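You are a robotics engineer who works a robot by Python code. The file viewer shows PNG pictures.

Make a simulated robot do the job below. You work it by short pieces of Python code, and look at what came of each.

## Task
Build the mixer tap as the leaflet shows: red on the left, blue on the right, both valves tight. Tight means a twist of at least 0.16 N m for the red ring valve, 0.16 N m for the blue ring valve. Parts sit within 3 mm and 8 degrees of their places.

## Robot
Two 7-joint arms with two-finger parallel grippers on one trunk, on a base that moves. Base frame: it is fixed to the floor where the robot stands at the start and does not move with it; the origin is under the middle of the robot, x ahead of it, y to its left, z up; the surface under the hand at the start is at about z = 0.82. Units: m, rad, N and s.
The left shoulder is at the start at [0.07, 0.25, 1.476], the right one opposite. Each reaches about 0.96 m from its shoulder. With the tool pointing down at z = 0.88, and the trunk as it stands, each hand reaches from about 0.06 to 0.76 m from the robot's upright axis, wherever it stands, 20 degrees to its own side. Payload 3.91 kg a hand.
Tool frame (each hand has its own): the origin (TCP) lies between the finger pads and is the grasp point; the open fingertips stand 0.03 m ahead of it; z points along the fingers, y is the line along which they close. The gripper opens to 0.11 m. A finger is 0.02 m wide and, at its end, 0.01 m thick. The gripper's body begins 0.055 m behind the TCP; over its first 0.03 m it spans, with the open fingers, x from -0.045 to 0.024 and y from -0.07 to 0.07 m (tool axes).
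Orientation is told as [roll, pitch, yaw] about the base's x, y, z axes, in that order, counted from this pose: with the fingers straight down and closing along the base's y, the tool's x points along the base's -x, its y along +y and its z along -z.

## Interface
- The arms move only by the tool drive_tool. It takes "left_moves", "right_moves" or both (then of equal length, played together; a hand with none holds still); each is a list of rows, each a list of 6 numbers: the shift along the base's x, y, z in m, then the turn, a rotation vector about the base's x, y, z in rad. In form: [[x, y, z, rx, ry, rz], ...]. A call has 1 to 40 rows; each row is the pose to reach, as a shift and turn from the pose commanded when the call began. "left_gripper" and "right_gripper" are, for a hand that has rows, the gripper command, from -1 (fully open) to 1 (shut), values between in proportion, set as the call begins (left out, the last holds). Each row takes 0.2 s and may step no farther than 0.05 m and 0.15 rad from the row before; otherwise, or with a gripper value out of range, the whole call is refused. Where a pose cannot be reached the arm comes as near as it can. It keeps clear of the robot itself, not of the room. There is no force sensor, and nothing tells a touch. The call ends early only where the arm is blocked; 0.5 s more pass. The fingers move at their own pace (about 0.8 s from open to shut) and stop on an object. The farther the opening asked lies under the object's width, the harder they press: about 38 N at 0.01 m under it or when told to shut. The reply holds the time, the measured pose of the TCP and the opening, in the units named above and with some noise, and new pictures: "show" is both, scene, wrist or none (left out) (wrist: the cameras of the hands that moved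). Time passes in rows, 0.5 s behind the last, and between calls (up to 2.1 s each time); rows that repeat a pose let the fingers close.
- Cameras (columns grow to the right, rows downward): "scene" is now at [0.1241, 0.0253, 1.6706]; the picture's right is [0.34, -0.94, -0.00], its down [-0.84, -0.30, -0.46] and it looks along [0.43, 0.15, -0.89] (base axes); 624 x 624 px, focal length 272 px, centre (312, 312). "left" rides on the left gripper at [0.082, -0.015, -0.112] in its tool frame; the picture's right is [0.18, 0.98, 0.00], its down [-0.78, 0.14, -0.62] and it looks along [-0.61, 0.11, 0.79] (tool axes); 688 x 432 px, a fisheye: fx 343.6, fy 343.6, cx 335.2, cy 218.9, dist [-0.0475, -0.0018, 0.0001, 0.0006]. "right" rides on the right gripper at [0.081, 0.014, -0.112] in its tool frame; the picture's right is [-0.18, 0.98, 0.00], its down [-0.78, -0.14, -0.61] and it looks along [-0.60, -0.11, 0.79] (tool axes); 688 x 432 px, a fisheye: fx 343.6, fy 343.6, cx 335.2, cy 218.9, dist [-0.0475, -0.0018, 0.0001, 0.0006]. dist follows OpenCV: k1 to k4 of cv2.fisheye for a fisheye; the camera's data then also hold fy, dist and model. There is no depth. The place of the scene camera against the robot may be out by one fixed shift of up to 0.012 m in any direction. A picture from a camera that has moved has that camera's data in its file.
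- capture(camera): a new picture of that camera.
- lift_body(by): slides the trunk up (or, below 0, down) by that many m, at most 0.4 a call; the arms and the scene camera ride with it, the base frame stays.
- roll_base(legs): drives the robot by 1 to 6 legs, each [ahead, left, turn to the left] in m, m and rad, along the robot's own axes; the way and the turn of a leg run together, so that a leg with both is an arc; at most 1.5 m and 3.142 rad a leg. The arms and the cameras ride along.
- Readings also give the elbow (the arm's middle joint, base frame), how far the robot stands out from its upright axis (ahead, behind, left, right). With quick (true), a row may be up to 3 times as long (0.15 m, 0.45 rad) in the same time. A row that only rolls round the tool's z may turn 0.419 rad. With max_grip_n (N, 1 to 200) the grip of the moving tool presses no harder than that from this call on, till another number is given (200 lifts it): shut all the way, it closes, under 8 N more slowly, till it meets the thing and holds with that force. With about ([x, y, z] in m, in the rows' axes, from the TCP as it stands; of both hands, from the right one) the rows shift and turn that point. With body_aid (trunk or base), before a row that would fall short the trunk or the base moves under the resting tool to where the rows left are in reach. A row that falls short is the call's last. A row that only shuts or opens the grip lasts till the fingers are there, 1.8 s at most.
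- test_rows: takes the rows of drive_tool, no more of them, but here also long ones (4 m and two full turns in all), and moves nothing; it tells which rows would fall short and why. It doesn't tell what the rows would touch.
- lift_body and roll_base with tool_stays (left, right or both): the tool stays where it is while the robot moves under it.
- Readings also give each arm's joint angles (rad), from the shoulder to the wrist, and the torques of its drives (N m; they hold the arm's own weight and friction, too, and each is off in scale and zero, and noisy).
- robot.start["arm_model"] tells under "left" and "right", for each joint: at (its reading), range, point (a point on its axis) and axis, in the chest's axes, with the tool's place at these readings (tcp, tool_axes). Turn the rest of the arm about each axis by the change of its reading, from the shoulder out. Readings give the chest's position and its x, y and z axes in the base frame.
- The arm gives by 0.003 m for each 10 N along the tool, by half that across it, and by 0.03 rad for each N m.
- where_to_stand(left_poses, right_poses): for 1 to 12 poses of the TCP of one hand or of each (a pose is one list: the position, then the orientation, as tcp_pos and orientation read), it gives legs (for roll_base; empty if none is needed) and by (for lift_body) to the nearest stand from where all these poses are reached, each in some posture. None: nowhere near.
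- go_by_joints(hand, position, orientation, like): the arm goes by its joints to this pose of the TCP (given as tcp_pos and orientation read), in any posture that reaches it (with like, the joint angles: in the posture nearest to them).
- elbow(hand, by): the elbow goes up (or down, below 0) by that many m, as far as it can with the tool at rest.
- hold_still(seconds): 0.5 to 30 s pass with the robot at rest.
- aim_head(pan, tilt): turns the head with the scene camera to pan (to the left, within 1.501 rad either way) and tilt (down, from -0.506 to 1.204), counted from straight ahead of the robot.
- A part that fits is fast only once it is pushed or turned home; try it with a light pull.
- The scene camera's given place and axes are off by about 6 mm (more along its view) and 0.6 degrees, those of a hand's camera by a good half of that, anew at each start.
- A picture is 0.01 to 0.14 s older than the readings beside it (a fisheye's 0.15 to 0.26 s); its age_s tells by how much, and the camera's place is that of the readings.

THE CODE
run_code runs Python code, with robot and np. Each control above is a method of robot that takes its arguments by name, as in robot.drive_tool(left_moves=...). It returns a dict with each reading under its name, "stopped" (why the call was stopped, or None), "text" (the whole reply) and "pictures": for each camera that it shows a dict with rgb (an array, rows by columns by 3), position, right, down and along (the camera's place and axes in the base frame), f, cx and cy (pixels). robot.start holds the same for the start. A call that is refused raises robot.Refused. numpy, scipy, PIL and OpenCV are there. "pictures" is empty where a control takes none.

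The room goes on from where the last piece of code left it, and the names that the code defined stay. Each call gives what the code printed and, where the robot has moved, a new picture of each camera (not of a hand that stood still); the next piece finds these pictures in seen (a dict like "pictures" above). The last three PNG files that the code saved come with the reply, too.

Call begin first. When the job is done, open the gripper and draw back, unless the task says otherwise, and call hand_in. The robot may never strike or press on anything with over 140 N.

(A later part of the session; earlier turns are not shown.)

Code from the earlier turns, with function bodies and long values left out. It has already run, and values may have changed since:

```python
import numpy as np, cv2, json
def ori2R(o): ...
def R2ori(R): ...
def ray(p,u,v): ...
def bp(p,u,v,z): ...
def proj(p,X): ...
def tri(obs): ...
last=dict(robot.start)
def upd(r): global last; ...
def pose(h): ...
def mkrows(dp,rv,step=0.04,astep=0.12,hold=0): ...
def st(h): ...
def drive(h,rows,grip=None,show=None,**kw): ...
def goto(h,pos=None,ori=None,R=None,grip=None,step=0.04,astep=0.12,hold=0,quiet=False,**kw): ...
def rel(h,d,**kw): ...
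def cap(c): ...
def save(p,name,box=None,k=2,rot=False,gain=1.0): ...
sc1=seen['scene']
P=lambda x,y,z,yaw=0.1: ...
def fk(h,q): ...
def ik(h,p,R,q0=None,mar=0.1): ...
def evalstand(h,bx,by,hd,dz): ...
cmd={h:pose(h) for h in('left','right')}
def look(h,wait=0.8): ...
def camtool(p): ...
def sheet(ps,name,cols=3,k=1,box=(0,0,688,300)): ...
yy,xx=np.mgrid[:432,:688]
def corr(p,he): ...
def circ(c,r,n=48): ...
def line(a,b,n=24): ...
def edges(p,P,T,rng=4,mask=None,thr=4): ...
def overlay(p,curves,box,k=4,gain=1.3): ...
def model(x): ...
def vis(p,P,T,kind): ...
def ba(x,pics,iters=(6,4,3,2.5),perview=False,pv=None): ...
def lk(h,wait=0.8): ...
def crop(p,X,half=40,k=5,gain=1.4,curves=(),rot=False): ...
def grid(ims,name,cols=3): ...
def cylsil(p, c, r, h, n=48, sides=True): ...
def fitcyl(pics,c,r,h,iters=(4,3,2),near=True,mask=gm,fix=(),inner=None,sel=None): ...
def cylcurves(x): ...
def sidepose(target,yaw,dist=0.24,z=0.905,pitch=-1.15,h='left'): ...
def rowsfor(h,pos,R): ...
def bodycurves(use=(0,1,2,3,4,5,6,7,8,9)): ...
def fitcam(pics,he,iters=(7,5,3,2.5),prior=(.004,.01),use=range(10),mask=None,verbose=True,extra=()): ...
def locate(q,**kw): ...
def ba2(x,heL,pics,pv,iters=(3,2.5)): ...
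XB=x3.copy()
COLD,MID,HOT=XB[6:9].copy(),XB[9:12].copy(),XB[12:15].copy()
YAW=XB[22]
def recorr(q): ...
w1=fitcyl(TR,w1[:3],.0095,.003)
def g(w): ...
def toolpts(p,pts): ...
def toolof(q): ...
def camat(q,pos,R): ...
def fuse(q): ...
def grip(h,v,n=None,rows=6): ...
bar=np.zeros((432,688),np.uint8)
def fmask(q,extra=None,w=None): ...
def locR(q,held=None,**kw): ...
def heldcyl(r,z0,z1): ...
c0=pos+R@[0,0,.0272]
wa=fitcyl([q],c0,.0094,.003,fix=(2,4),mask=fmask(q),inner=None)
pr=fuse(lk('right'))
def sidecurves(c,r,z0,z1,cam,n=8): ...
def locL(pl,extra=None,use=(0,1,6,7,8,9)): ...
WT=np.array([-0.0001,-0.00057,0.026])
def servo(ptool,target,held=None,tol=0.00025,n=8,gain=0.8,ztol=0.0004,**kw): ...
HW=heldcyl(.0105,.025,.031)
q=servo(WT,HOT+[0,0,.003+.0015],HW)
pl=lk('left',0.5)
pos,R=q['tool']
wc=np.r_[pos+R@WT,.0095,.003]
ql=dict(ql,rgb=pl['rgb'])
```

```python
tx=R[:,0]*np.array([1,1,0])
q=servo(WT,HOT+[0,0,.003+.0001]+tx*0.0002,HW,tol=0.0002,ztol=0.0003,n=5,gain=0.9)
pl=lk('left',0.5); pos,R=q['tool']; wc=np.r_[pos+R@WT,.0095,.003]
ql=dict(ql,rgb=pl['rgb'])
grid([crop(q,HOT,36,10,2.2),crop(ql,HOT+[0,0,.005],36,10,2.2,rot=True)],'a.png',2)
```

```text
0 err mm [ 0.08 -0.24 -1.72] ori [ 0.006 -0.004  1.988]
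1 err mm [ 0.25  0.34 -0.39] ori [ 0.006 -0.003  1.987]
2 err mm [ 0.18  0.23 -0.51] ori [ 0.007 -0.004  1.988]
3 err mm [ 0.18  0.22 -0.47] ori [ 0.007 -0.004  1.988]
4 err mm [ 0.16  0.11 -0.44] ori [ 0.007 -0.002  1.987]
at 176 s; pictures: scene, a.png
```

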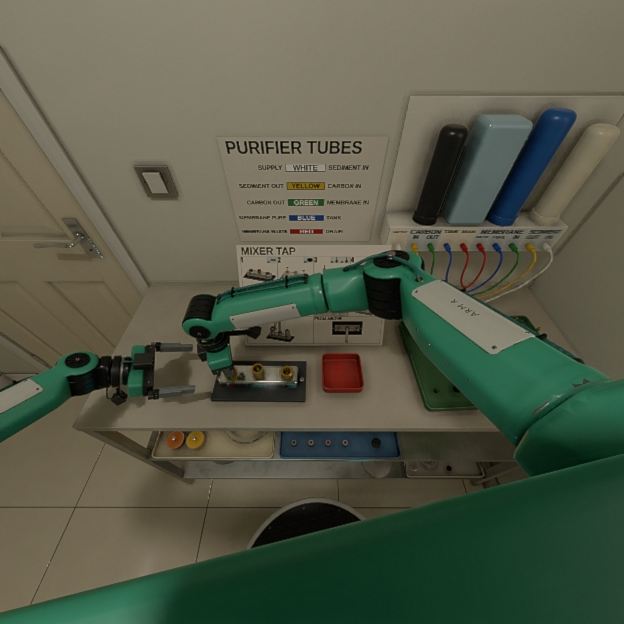

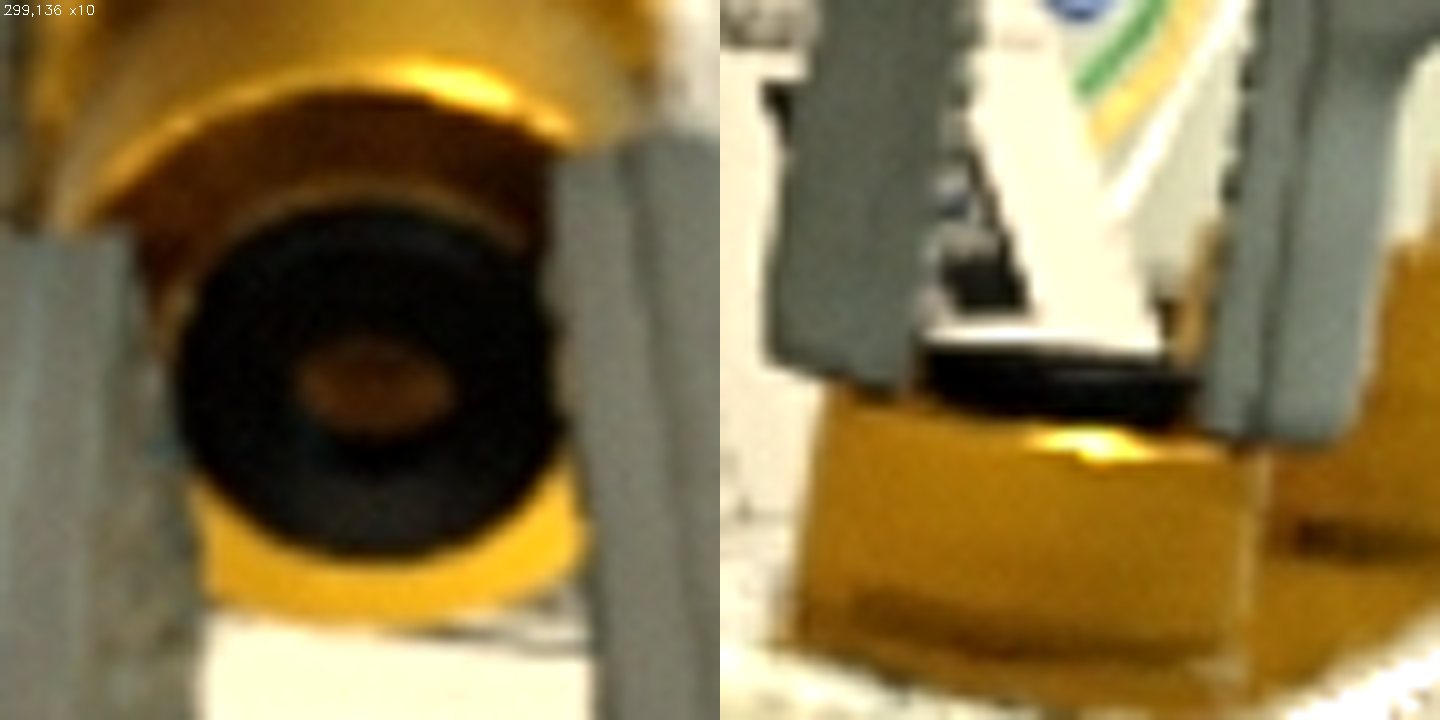

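```python
grip('right',g(0.024),rows=4)
p1=lk('right',0.5)
rel('right',[0,0,0.03],step=0.01,quiet=True)
goto('right',HOT+[0.04,0,0.06],[0,0,0.1],astep=0.2,quiet=True,grip=g(0.05))
goto('right',HOT+[0.04,0,0.05],[0,0.2,0.1],quiet=True); p2=lk('right')
grid([crop(p1,HOT,36,10,2.2),crop(p2,HOT,36,10,2.2)],'a.png',2)
```

```text
width 0.0234
Traceback (most recent call last):
  File "code34", line 5, in <module>
    goto('right',HOT+[0.04,0,0.06],[0,0,0.1],astep=0.2,quiet=True,grip=g(0.05))
    ~~~~^^^^^^^^^^^^^^^^^^^^^^^^^^^^^^^^^^^^^^^^^^^^^^^^^^^^^^^^^^^^^^^^^^^^^^^
  File "code3", line 42, in goto
    r=drive(h,rows,grip,**kw)
  File "code3", line 20, in drive
    r=upd(robot.drive_tool(**a,**kw))
          ~~~~~~~~~~~~~~~~^^^^^^^^^^
Refused: row 1 steps farther than a row can; nothing moved
at 179 s; pictures: scene, right
```

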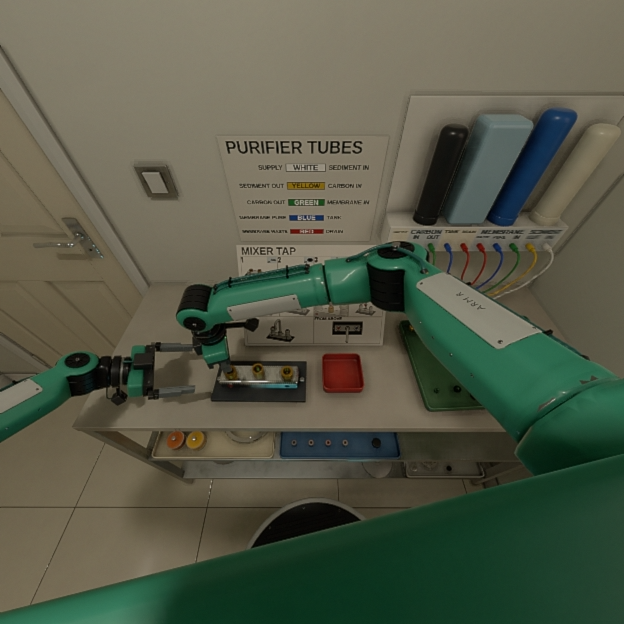

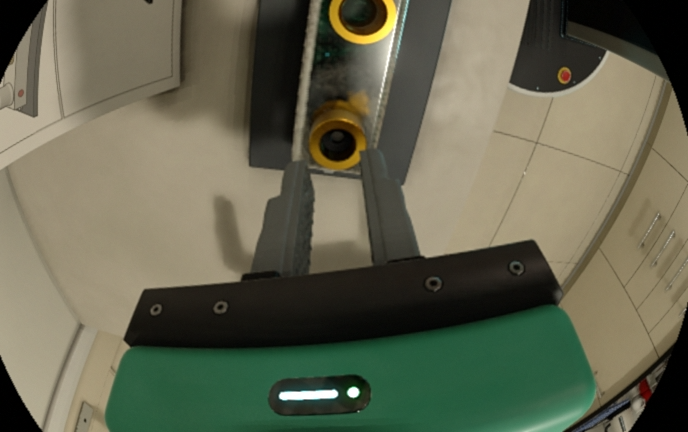

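```python
p15=lk('right',0.5)
goto('right',HOT+[0.04,0,0.06],[0,0,0.1],quiet=True,grip=g(0.05))
goto('right',HOT+[0.04,0,0.05],[0,0.2,0.1],quiet=True); p2=lk('right')
grid([crop(p1,HOT,36,7,2.2),crop(p15,HOT,36,7,2.2),crop(p2,HOT,36,7,2.5)],'a.png',3)
```

```text
at 185 s; pictures: scene, right, a.png
```

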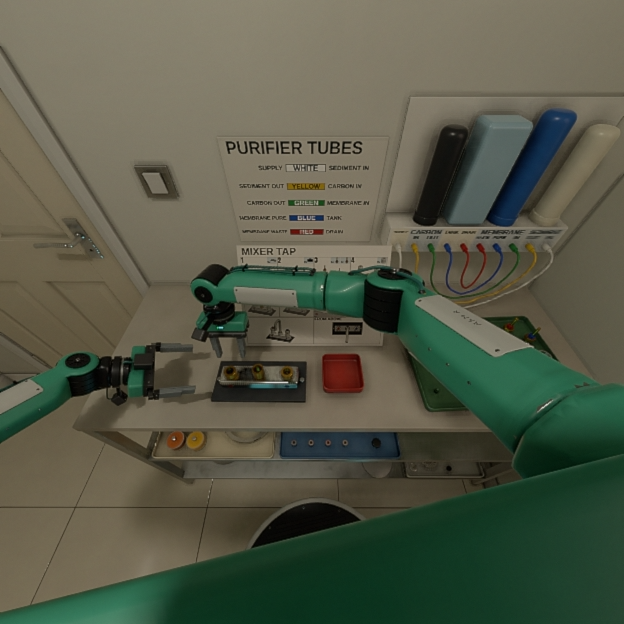

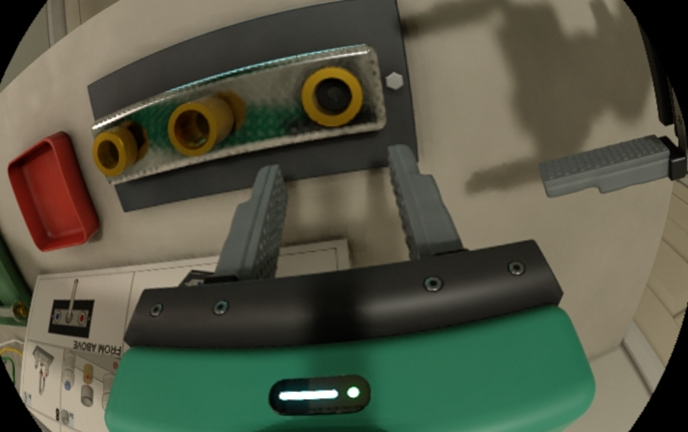

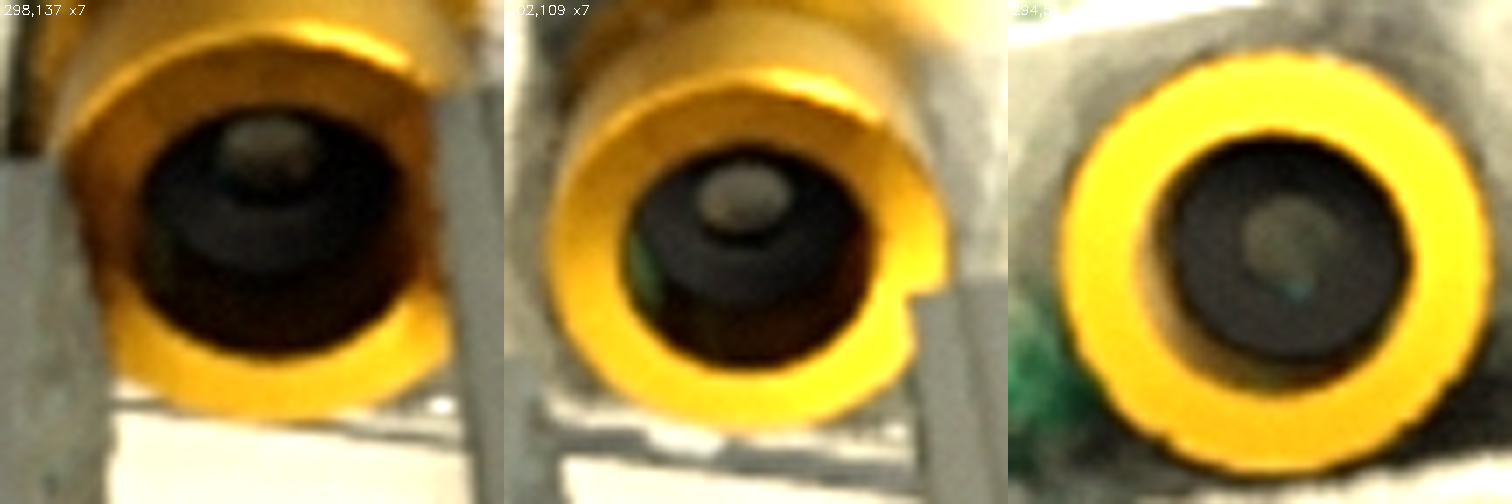

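```python
goto('right',[0.47,0.55,0.98],[0,0,YAW],quiet=True,grip=g(0.032))
goto('right',[0.48,0.3,0.98],quiet=True)
goto('right',w1[:3]+[0,0,0.08],quiet=True)
goto('right',w1[:3]+[0,0,0.036],step=0.015,quiet=True)
w=w1.copy()
for zt in (0.8665,0.8635,0.8635,0.8635):
    p=fuse(lk('right',0.6)); w=fitcyl([p],np.r_[w[:2],w1[2]],.0095,.003,fix=(2,4),mask=None); off=w[:3]-p['tool'][0]; print('offset',off*1000)
    if abs(cmd['right'][0][2]-0.8635)<1e-5 and abs(off[1])<.0005 and abs(off[0])<.001: break
    goto('right',[*(cmd['right'][0][:2]+0.7*off[:2]),zt],step=0.004,quiet=True)
st('right')
grid([crop(p,w[:3],50,6,1.8,cylcurves(w))],'a.png',1)
```

```text
fit mm [491.13  -2.36 836.1    9.5    3.     0.  ] res [(36, 0.1)]
offset [ -0.372    0.0078 -35.946 ]
fit mm [491.43  -3.17 836.1    9.61   3.     0.  ] res [(33, 0.28)]
offset [  0.8232   0.1455 -29.8783]
fit mm [491.15  -3.36 836.1    9.57   3.     0.  ] res [(28, 0.2)]
offset [ -0.2456   0.0872 -27.3953]
right pos [0.492, -0.0031, 0.8639] ori [0.001, 0.004, 0.095] w 0.0325 cmd [ 0.4917 -0.0033  0.8635] [0.     0.     0.0935] t 194.8
at 195 s; pictures: scene, right, a.png
```

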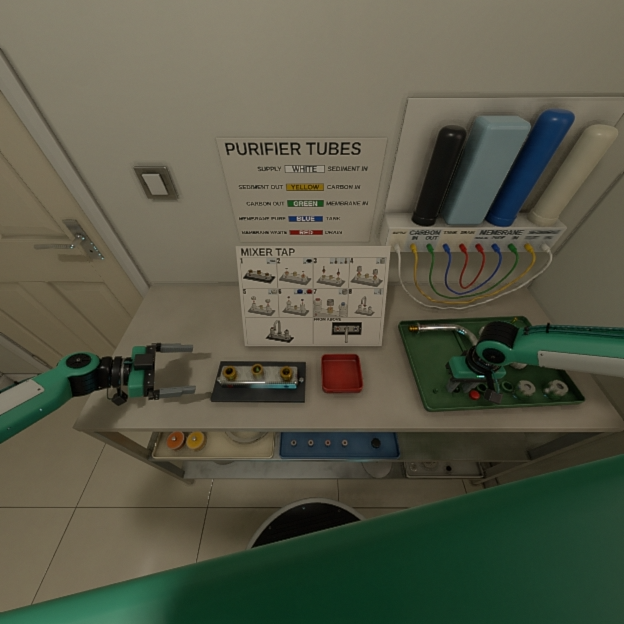

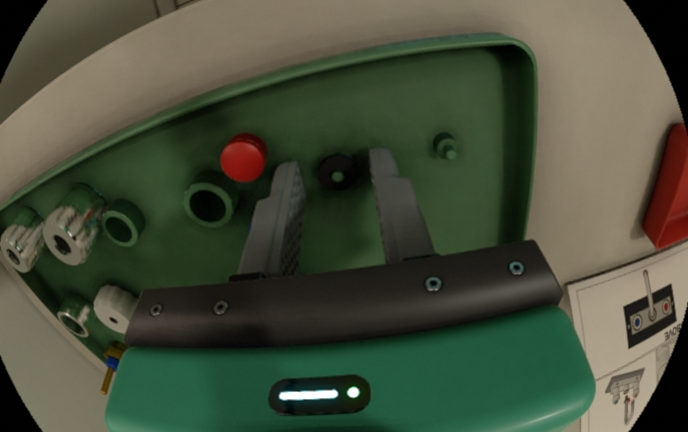

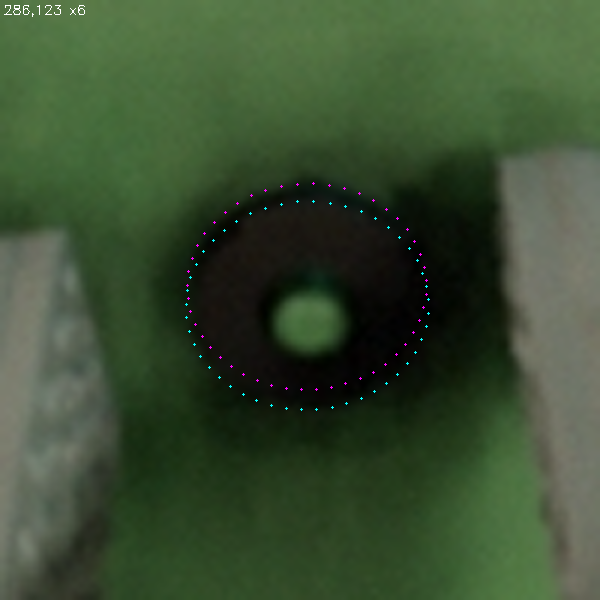

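```python
grip('right',1,12,8)
rel('right',[0,0,0.012],step=0.003,quiet=True)
rel('right',[0,0,0.09],step=0.03,quiet=True)
goto('right',[0.47,0.40,0.98],quiet=True)
goto('right',HOT+[-0.0,0,0.08],[0,0,1.99],quiet=True)
goto('right',HOT+[0.0,0,0.042],step=0.012)
pr=fuse(lk('right')); pl=lk('left',0.5)
q=locR(pr,HW); pos,R=q['tool']
wa=fitcyl([q],pos+R@[0,0,.026],.0094,.003,fix=(2,4),mask=fmask(q))
WT=R.T@(wa[:3]-pos); print('in tool',WT*1000)
ql=dict(ql,rgb=pl['rgb'])
grid([crop(q,wa[:3],36,10,2.2,cylcurves(wa)),crop(ql,HOT+[0,0,.008],36,10,1.8,cylcurves(wa)+[circ(HOT,.0156)[0]],rot=True)],'a.png',2)
```

```text
width 0.0185
right pos [0.4581, 0.6047, 0.9231] ori [-0.001, -0.001, 1.993] w 0.0185 cmd [0.4572 0.6042 0.9252] [0.   0.   1.99] t 208.0
cam [ 0.77 -0.83  0.31 -4.32 -0.43  0.59] [(103, 0.16)]
fit mm [457.2  603.85 897.38   9.47   3.     0.  ] res [(23, 0.23)]
in tool [ 0.5079 -0.2604 25.9979]
at 209 s; pictures: scene, right, a.png
```

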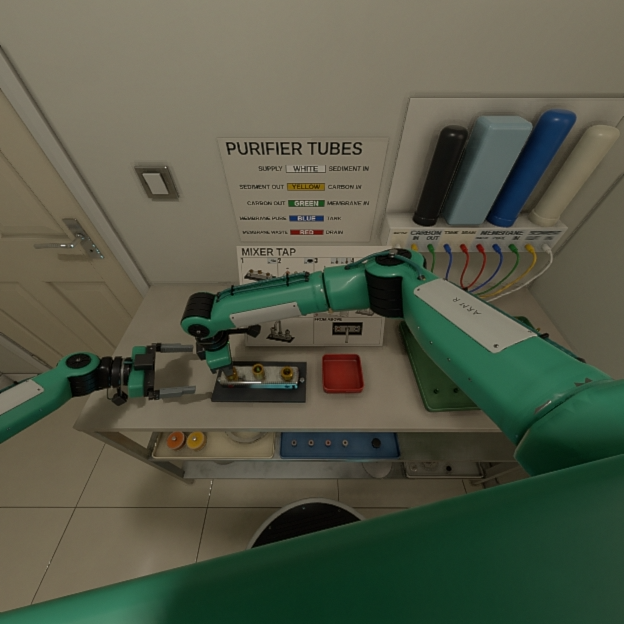

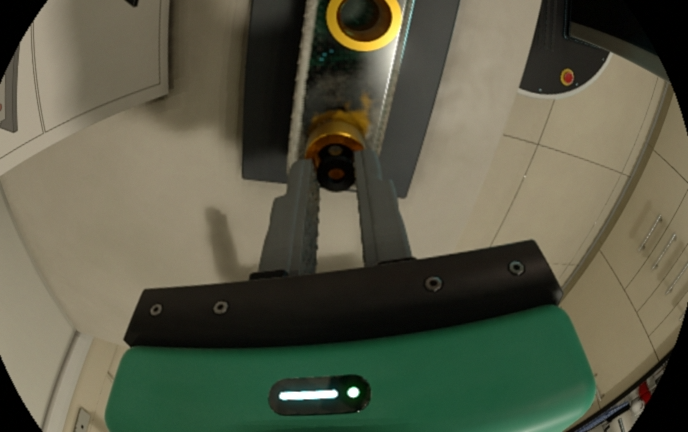

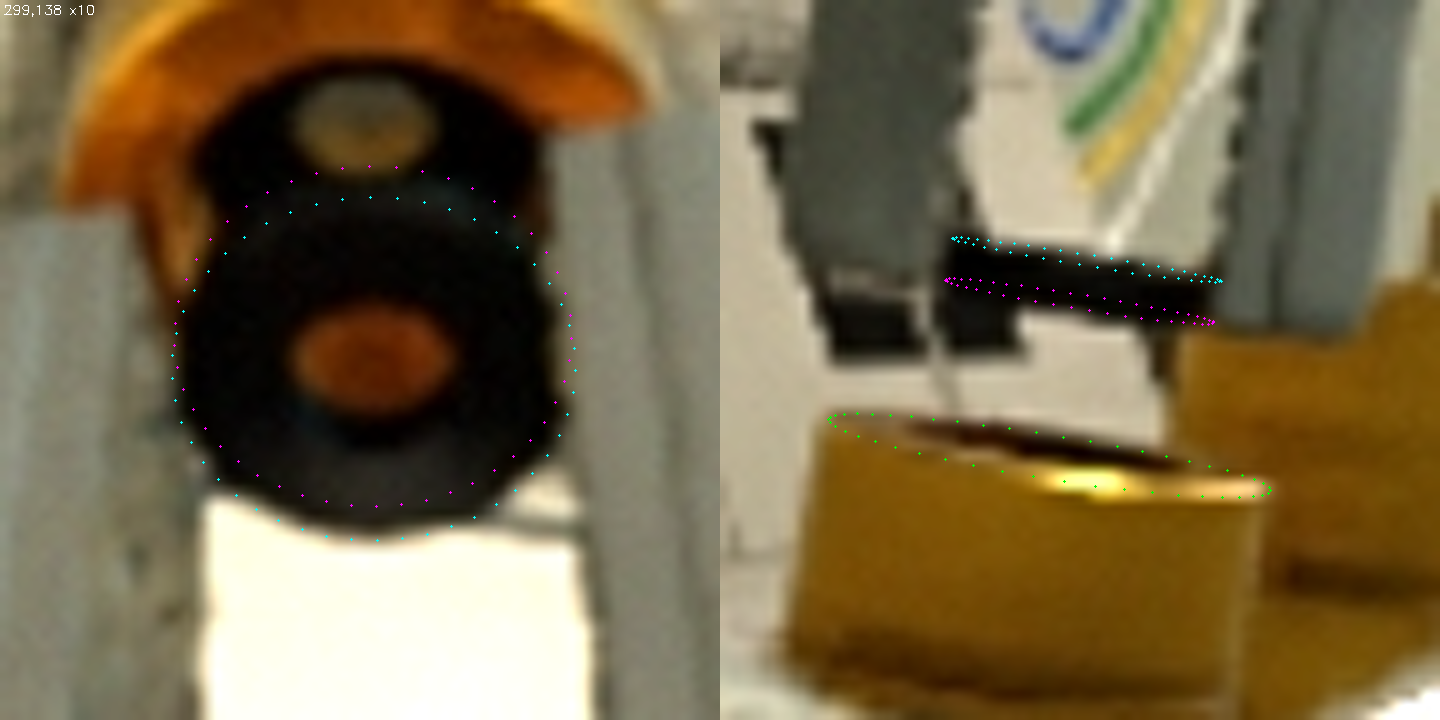

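```python
rel('right',[0,0,0.04],quiet=True)
goto('right',COLD+[0,0,0.08],[0,0,YAW],quiet=True)
goto('right',COLD+[0,0,0.036],step=0.012,quiet=True)
q=locR(fuse(lk('right')),HW); pos,R=q['tool']
wa=fitcyl([q],pos+R@[0,0,.0263],.0094,.003,fix=(2,4),mask=fmask(q))
WT=R.T@(wa[:3]-pos); print('in tool',WT*1000)
im0=crop(q,wa[:3],36,7,2.2,cylcurves(wa))
q=servo(WT,COLD+[0,0,.003+.0015],HW)
q=servo(WT,COLD+[0,0,.003+.0004]+R[:,0]*[.0002,.0002,0],HW,tol=0.00025,ztol=0.0004,n=5,gain=0.9)
pos,R=q['tool']; wc=np.r_[pos+R@WT,.0095,.003]
grid([im0,crop(q,COLD,36,7,2.2,cylcurves(wc)+[circ(COLD,.01)[0],circ(COLD,.0156)[0]]),crop(q,COLD,36,7,2.2)],'a.png',3)
```

```text
cam [ 0.82  0.01  0.74 -0.19  0.19  0.35] [(206, 0.15)]
fit mm [471.17 456.   892.51   9.45   3.     0.  ] res [(27, 0.2)]
in tool [ 0.2202 -0.3927 26.3003]
0 err mm [-0.1  -0.32 -4.86] ori [0.001 0.003 0.097]
1 err mm [-0.21 -1.18  0.36] ori [0.001 0.003 0.096]
2 err mm [-0.12 -0.23 -0.77] ori [0.001 0.003 0.097]
3 err mm [ 0.19 -0.27  0.12] ori [0.002 0.002 0.097]
4 err mm [ 0.2  -0.25  0.1 ] ori [0.002 0.003 0.097]
5 err mm [ 0.31  0.64 -0.03] ori [0.001 0.003 0.096]
6 err mm [-0.49  0.43 -0.18] ori [0.001 0.003 0.097]
7 err mm [-0.22  0.41 -0.29] ori [0.002 0.002 0.097]
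0 err mm [-0.39  0.39 -1.37] ori [0.002 0.002 0.096]
1 err mm [ 0.92  0.38 -0.16] ori [0.001 0.003 0.096]
2 err mm [ 0.26 -0.83 -0.36] ori [0.001 0.002 0.096]
3 err mm [-0.68  0.02 -0.48] ori [0.002 0.002 0.097]
4 err mm [-0.2  -0.07  0.25] ori [0.002 0.003 0.097]
at 229 s; pictures: scene, right, a.png
```

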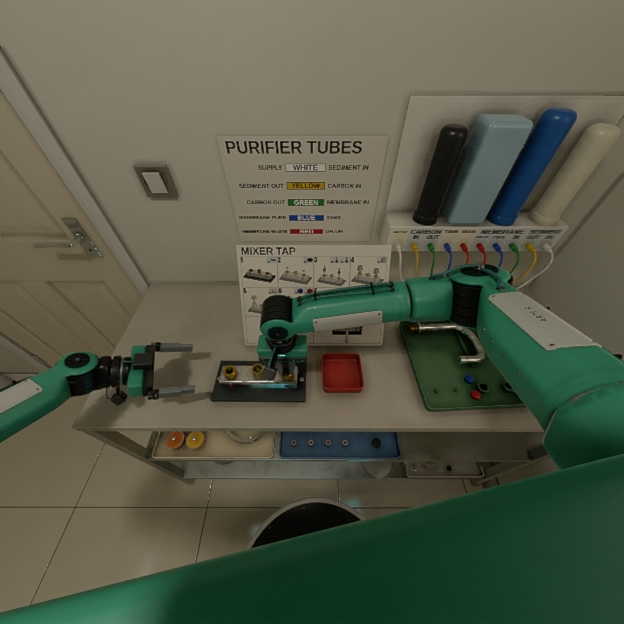

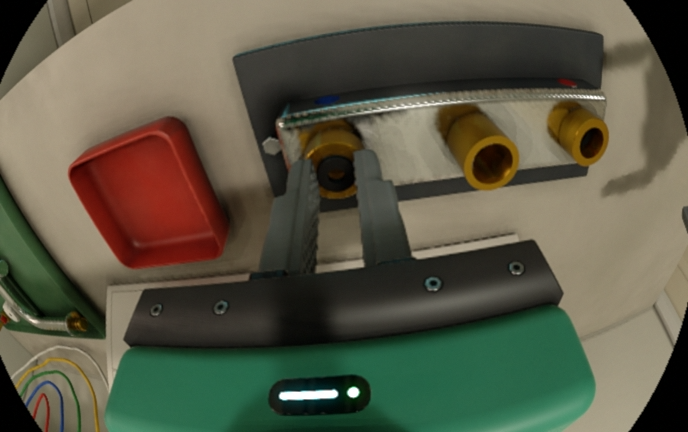

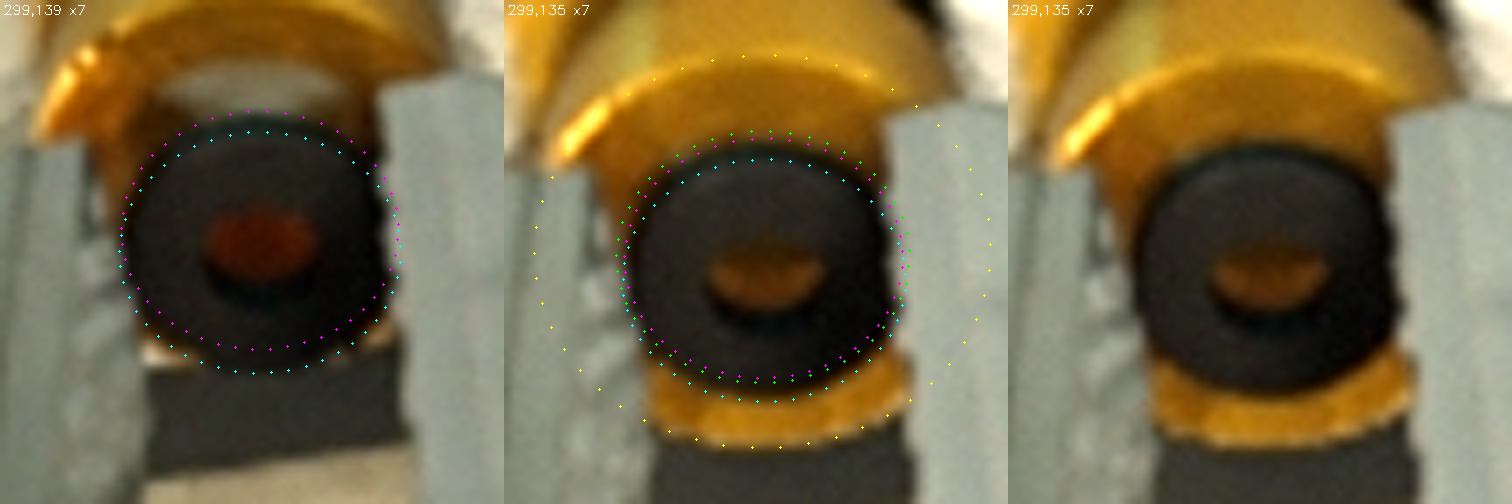

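```python
grip('right',g(0.024),rows=4)
p1=locR(fuse(lk('right',0.5)))
rel('right',[0,0,0.03],step=0.01,quiet=True)
goto('right',COLD+[0.04,0,0.05],[0,0.2,0.1],quiet=True,grip=g(0.06)); p3=locR(fuse(lk('right')))
p15=locR(fuse(p15))
def wc_(c,d): return [circ(c-[0,0,d],.0094)[0],circ(c-[0,0,d],.004)[0]]
grid([crop(p1,COLD,36,7,2.4,wc_(COLD,.011)),crop(p3,COLD,36,7,2.4),crop(p15,HOT,36,7,2.4,wc_(HOT,.011))],'a.png',3)
```

```text
width 0.0244
cam [ 0.48 -0.26  0.19  0.22  0.03 -0.35] [(248, 0.15)]
cam [ 1.   -0.6  -0.15  2.26  0.52  0.62] [(295, 0.09)]
cam [ 0.87 -0.29 -0.67 -1.97  1.59 -0.33] [(162, 0.16)]
at 233 s; pictures: scene, right, a.png
```

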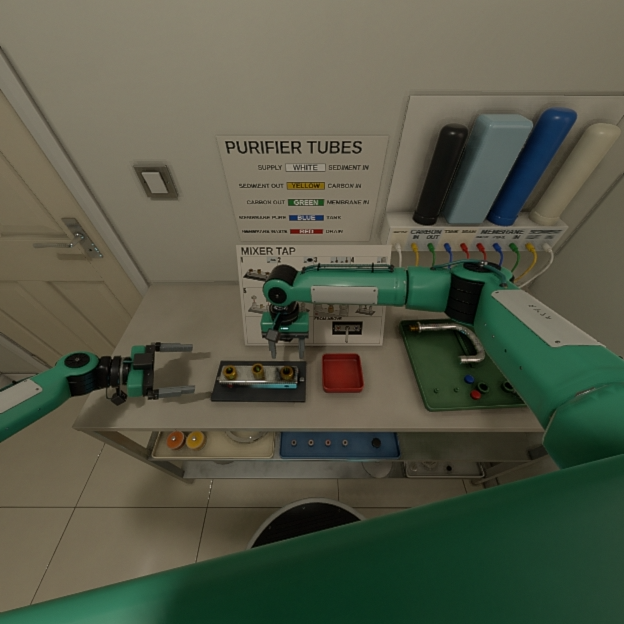

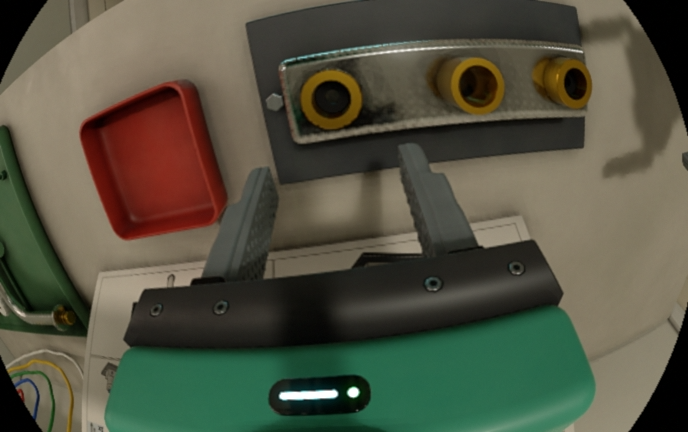

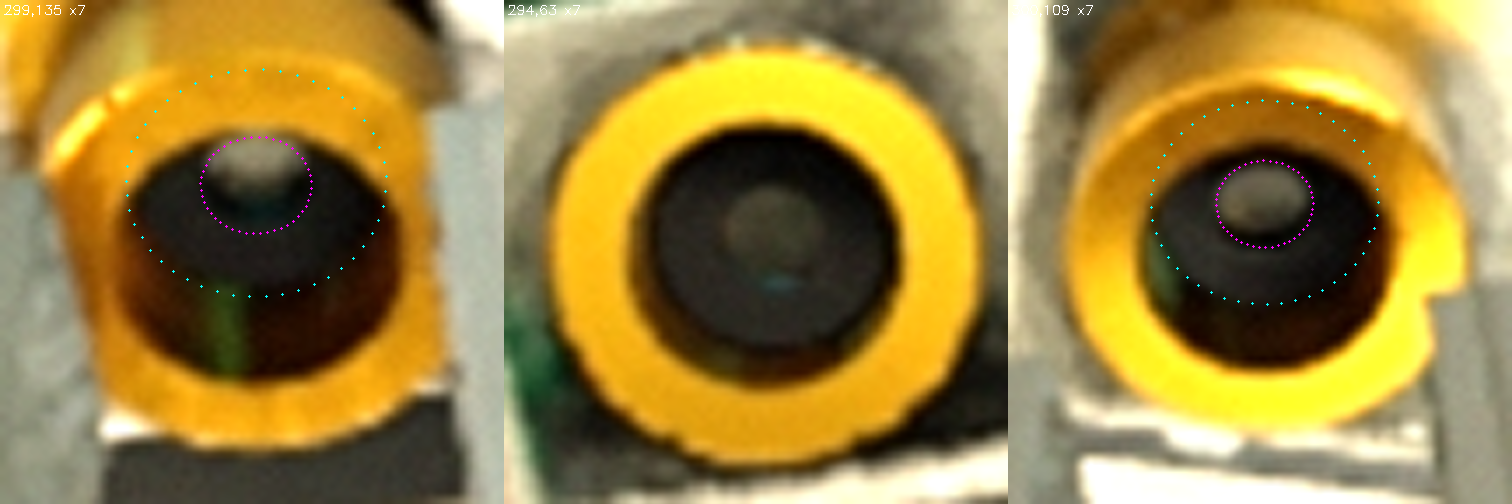

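```python
sc2=seen['scene']
for n_,a,b in [('white L',(345.5,203),(398,247)),('red',(422.5,215),(481,248)),('white R',(489,228),(549.5,248)),('blue top',(499,86),(560,111)),('shelf R',(511,205),(568,224))]:
    print(n_,tri([(sc1,*a),(sc2,*b)]))
goto('right',[0.48,0.3,0.99],[0,0,YAW],quiet=True,grip=g(0.08))
goto('right',[0.58,-0.10,1.0],quiet=True); print(last['right_elbow'])
VV=[]
for pos,o in [((.64,-.22,.98),(0,0,.1)),((.63,-.23,.95),(0,-0.7,.1))]:
    r=goto('right',pos,o); print(last['right_elbow'],last['right_joint angles'])
    if r['stopped']: break
    VV.append(fuse(lk('right')))
sheet(VV,'a.png',cols=1,k=2.2,box=(0,0,688,290))
```

```text
white L (array([0.8162, 0.1624, 1.0609]), [array([0. , 0.4]), array([-0.1, -0.4])])
red (array([ 0.8369, -0.0752,  1.0641]), [array([-0.2,  1.6]), array([-0.2, -1.6])])
white R (array([ 0.8487, -0.2673,  1.0675]), [array([-0.2,  1.1]), array([-0.1, -1.1])])
blue top (array([ 0.8894, -0.1121,  1.3787]), [array([-0.3,  1.8]), array([ 0.1, -1.6])])
shelf R (array([ 0.8764, -0.2881,  1.1314]), [array([-0.5,  2.2]), array([-0.1, -2.1])])
[0.2702, -0.2749, 1.3089]
right pos [0.6394, -0.2209, 0.9745] ori [0.004, -0.003, 0.096] w 0.0801 cmd [ 0.64 -0.22  0.98] [0.  0.  0.1] t 238.9
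[0.2905, -0.2649, 1.3002] [1.131, 1.489, -1.501, 1.379, 1.609, -1.199, 0.084]
right pos [0.6288, -0.2304, 0.9483] ori [0.006, -0.699, 0.1] w 0.0801 cmd [ 0.63 -0.23  0.95] [ 0.  -0.7  0.1] t 241.9
[0.2176, -0.288, 1.3264] [1.023, 1.702, -1.696, 1.646, 1.223, -0.216, 0.464]
at 243 s; pictures: scene, right, a.png
```

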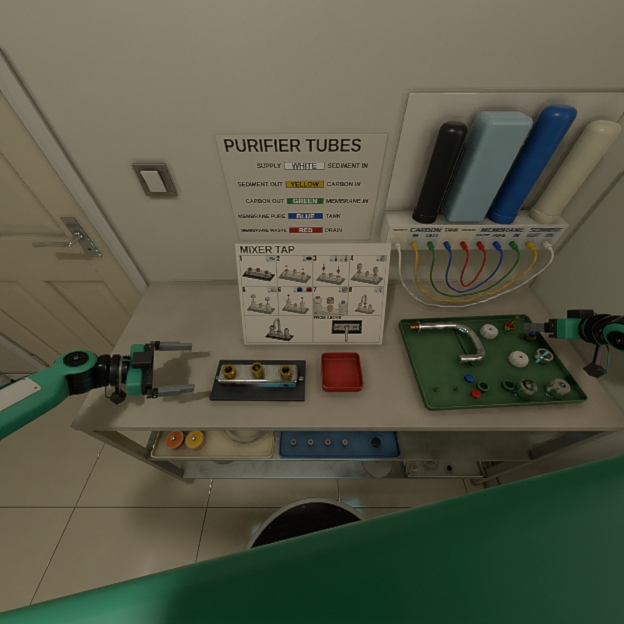

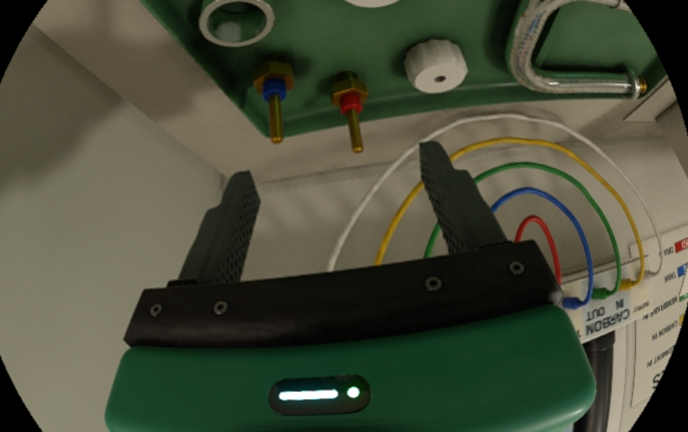

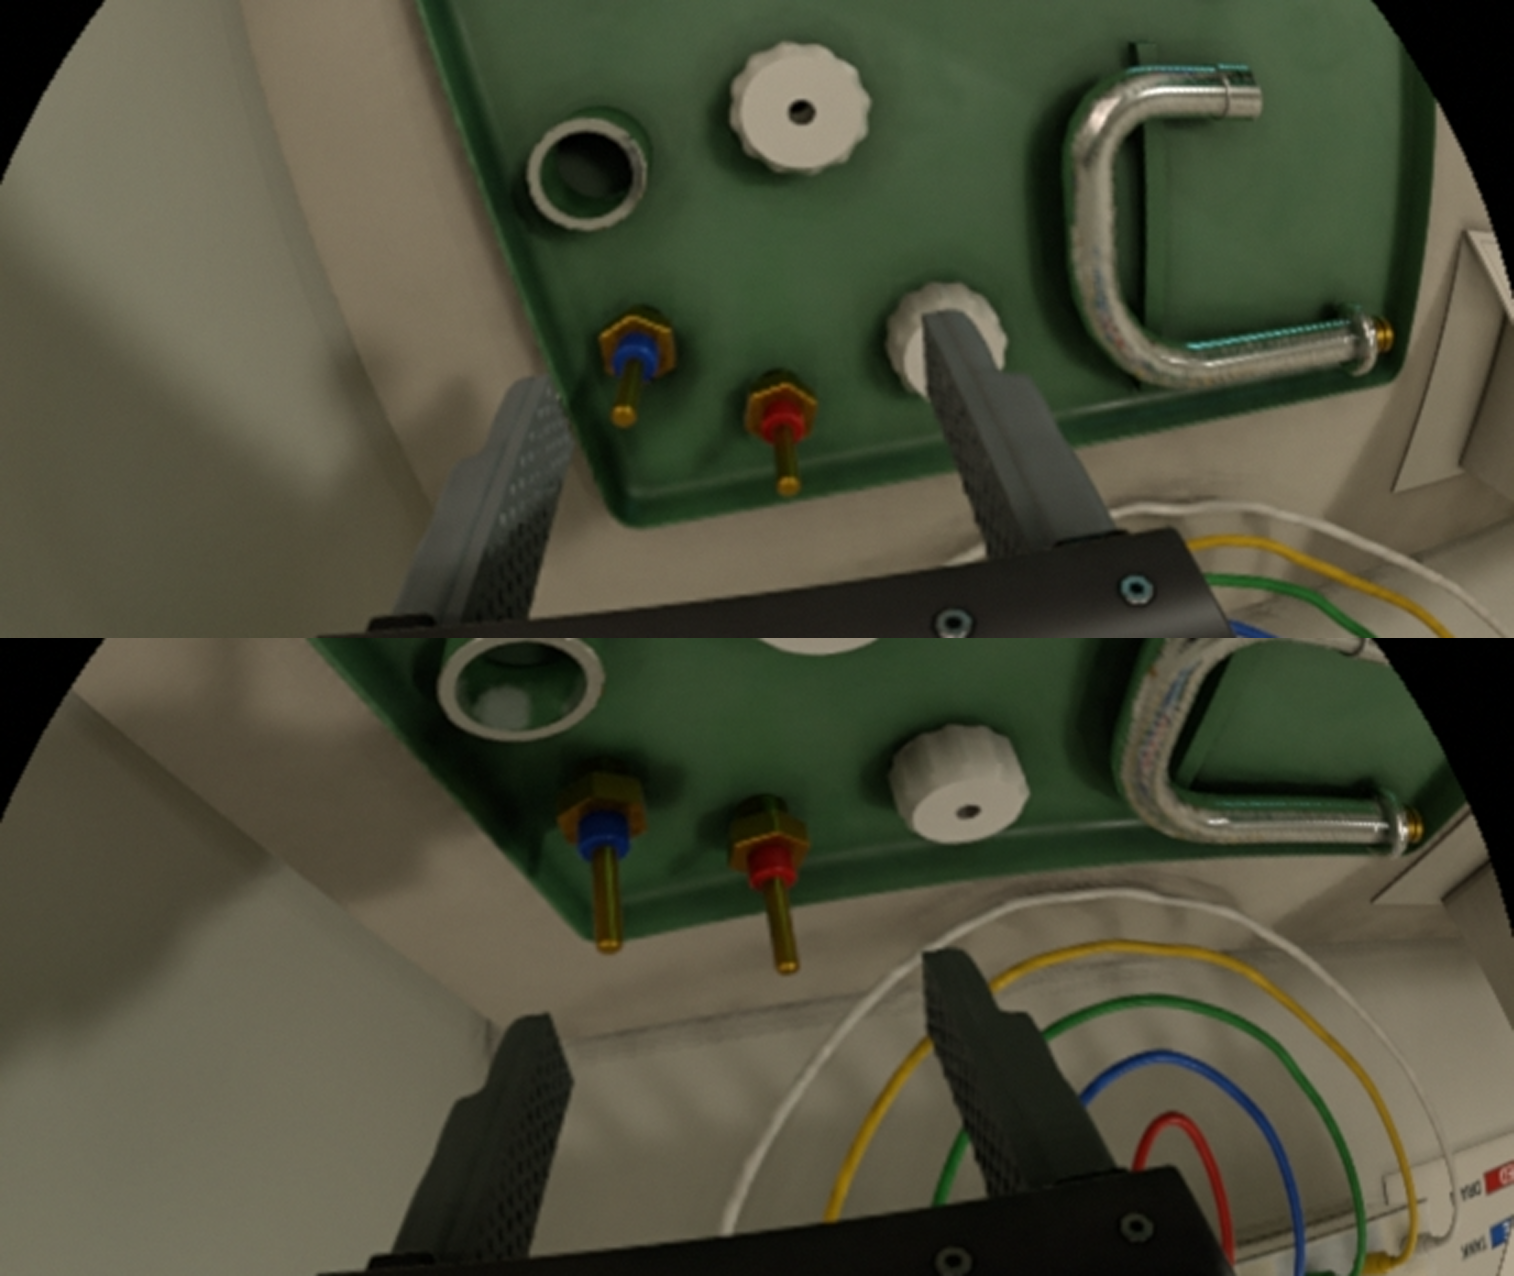

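```python
for pos,o in [((.635,-.225,.935),(0,-1.0,.1)),((.64,-.23,.97),(0,-0.3,.1)),((.71,-.23,.955),(0,0,.1)),((.70,-.23,.955),(0,0,-1.0))]:
    r=goto('right',pos,o); print(last['right_elbow'],last['right_joint angles'])
    if r['stopped']: break
    VV.append(fuse(lk('right')))
TB,e=tri([(VV[0],624/2.2,416/2.2),(VV[1],609/2.2,945/2.2-290)]);print(TB,e)
TRd,e=tri([(VV[0],788/2.2,487/2.2),(VV[1],787/2.2,968/2.2-290)]);print(TRd,e)
grid([crop(p,t-[0,0,.032],50,4,2.2) for t in (TRd,TB) for p in (VV[1],VV[2],VV[4],VV[5])],'a.png',4)
```

```text
right pos [0.6352, -0.224, 0.9342] ori [0.003, -0.999, 0.096] w 0.0801 cmd [ 0.635 -0.225  0.935] [ 0.  -1.   0.1] t 247.8
[0.2369, -0.2802, 1.3207] [0.777, 1.651, -1.648, 1.63, -1.107, -0.325, 2.808]
right pos [0.6382, -0.2285, 0.9684] ori [0.002, -0.298, 0.097] w 0.0801 cmd [ 0.64 -0.23  0.97] [-0.  -0.3  0.1] t 251.1
[0.4118, -0.1403, 1.4673] [-0.833, 2.262, -0.494, 1.524, 0.368, 0.298, 2.018]
right pos [0.704, -0.2294, 0.9558] ori [0.003, -0.023, 0.101] w 0.0801 cmd [ 0.71  -0.23   0.955] [-0.   0.   0.1] t 253.0
[0.4613, -0.1026, 1.4041] [-1.148, 2.332, -0.262, 1.103, -0.051, 0.737, 2.534]
right pos [0.6977, -0.23, 0.9561] ori [0.006, -0.027, -0.452] w 0.0801 cmd [ 0.7   -0.23   0.955] [ 0.  0. -1.] t 255.1
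[0.4661, -0.0915, 1.4127] [-1.157, 2.37, -0.326, 1.136, 0.061, 0.7, 3.023]
[ 0.6853 -0.2609  0.8867] [array([-1. ,  0.1]), array([ 1.1, -0.3])]
[ 0.7188 -0.2093  0.8868] [array([-0.7,  0.1]), array([ 0.8, -0.2])]
at 256 s; pictures: scene, right, a.png
```

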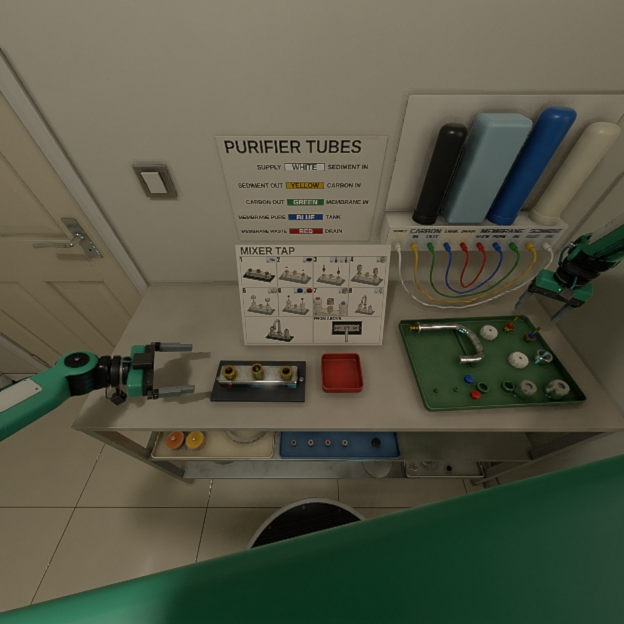

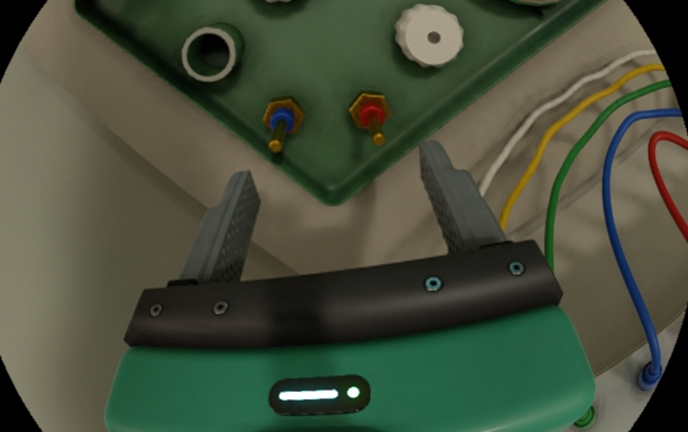

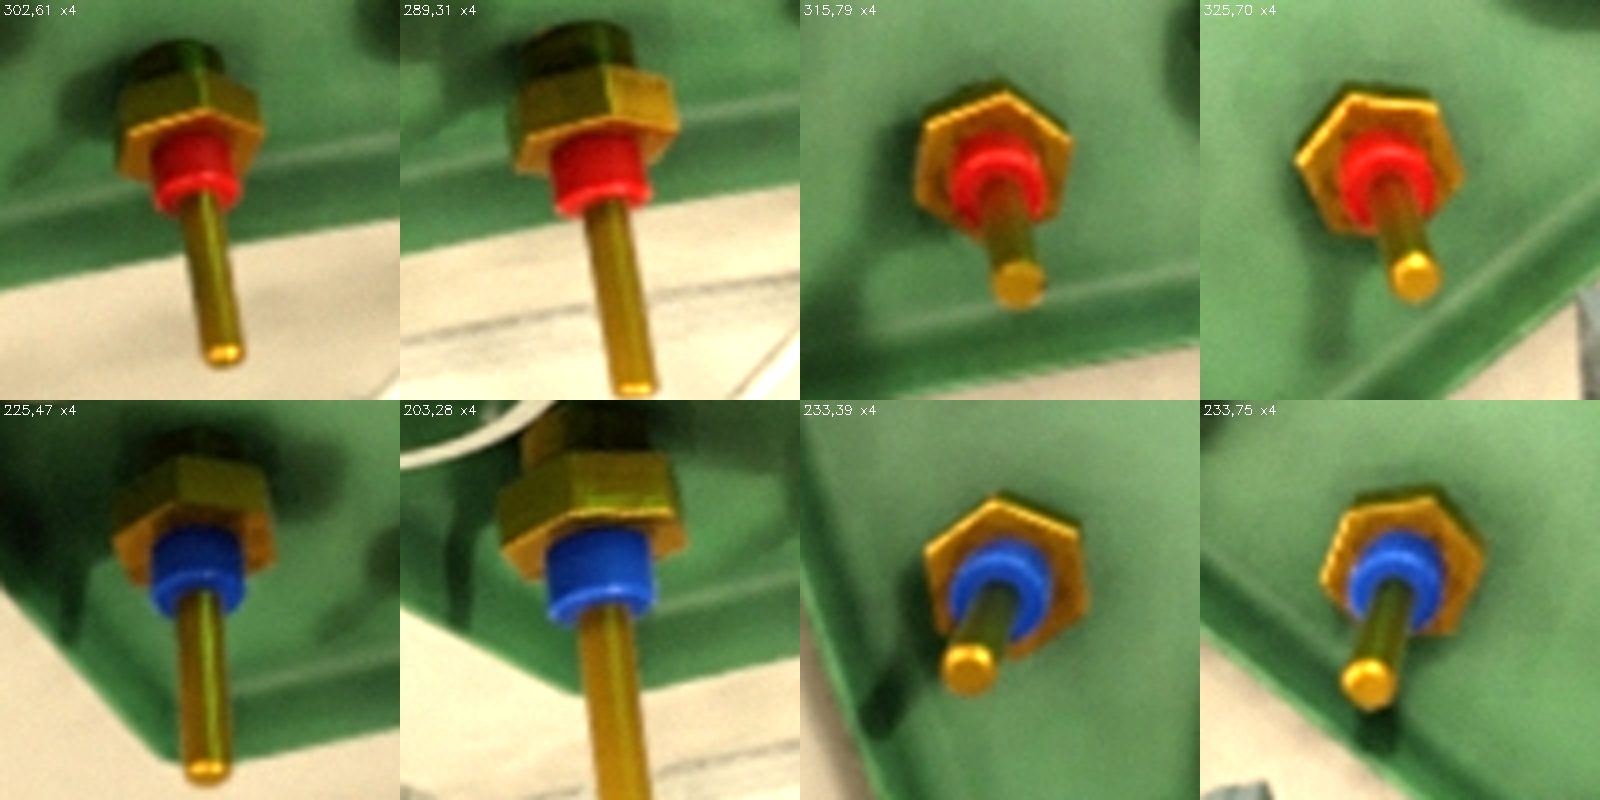

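```python
cmd['right']=pose('right')
r=rel('right',[-0.03,0.02,0.04],step=0.02); print(r['text'])
r=goto('right',[0.52,-0.05,1.03],[0,0,-0.2]); print(r['text'])
```

```text
right pos [0.6673, -0.2093, 0.995] ori [0.008, -0.027, -0.449] w 0.0801 cmd [ 0.6679 -0.2099  0.996 ] [ 0.007 -0.026 -0.449] t 257.0
clock: 257.0
left_tcp_pos: [0.4272, 0.7055, 0.9323]
left_orientation: [0.0, -1.157, -1.146]
left_gripper_width: 0.1102
left_joint angles: [0.721, 1.061, -1.232, 1.646, 2.489, -0.773, -1.705]
left_joint torques: [18.17, 10.87, 7.3, 4.43, 0.6, 0.06, 0.19]
left_elbow: [0.0231, 0.9458, 1.1535]
right_tcp_pos: [0.6673, -0.2093, 0.995]
right_orientation: [0.008, -0.027, -0.449]
right_gripper_width: 0.0801
right_joint angles: [-0.965, 2.435, -0.463, 1.356, 0.08, 0.634, 3.004]
right_joint torques: [15.09, 14.02, -0.27, -7.35, 0.27, 0.11, -0.25]
right_elbow: [0.4523, -0.0759, 1.4654]
right joints allow a turn about the tool's z of: [0.175, -6.283]
trunk travel left (down, up): [-0.747, 0.193]
robot x, y, heading: [-0.0117, 0.3228, 0.301]
stands out: [0.601, 0.29, 0.668, 0.764]
chest position: [-0.0062, 0.3208, 1.3108]
chest axes: [[0.9559, 0.2935, -0.0031], [-0.2935, 0.9559, 0.0002], [0.003, 0.0007, 1.0]]
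head pan, tilt: [-0.201, 0.85]
right pos [0.5778, -0.1124, 1.0162] ori [0.005, -0.012, -0.298] w 0.0801 cmd [ 0.52 -0.05  1.03] [ 0.   0.  -0.2] t 258.4
clock: 258.4
left_tcp_pos: [0.4278, 0.7054, 0.932]
left_orientation: [-0.001, -1.157, -1.146]
left_gripper_width: 0.1102
left_joint angles: [0.719, 1.059, -1.232, 1.642, 2.489, -0.773, -1.707]
left_joint torques: [18.25, 12.01, 7.46, 5.37, 0.58, 0.16, 0.15]
left_elbow: [0.0226, 0.9467, 1.1563]
right_tcp_pos: [0.5778, -0.1124, 1.0162]
right_orientation: [0.005, -0.012, -0.298]
right_gripper_width: 0.0801
right_joint angles: [-0.745, 2.559, -0.511, 1.831, -0.03, 0.386, 3.011]
right_joint torques: [12.81, 13.53, -0.31, -4.68, 0.35, 0.19, -0.44]
right_elbow: [0.4239, -0.0473, 1.5431]
right hand out of reach, approached as far as the arm can: row 4 (row 4: joint 2, 7 at its end (1 is at the shoulder); short by 0.013 m and 0.017 rad)
right joints allow a turn about the tool's z of: [0.0, -6.283]
trunk travel left (down, up): [-0.747, 0.193]
robot x, y, heading: [-0.0117, 0.3228, 0.301]
stands out: [0.602, 0.29, 0.667, 0.646]
chest position: [-0.0064, 0.3204, 1.3117]
chest axes: [[0.9559, 0.2935, -0.0035], [-0.2935, 0.9559, 0.0004], [0.0034, 0.0006, 1.0]]
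head pan, tilt: [-0.201, 0.85]
at 258 s; pictures: scene, right
```

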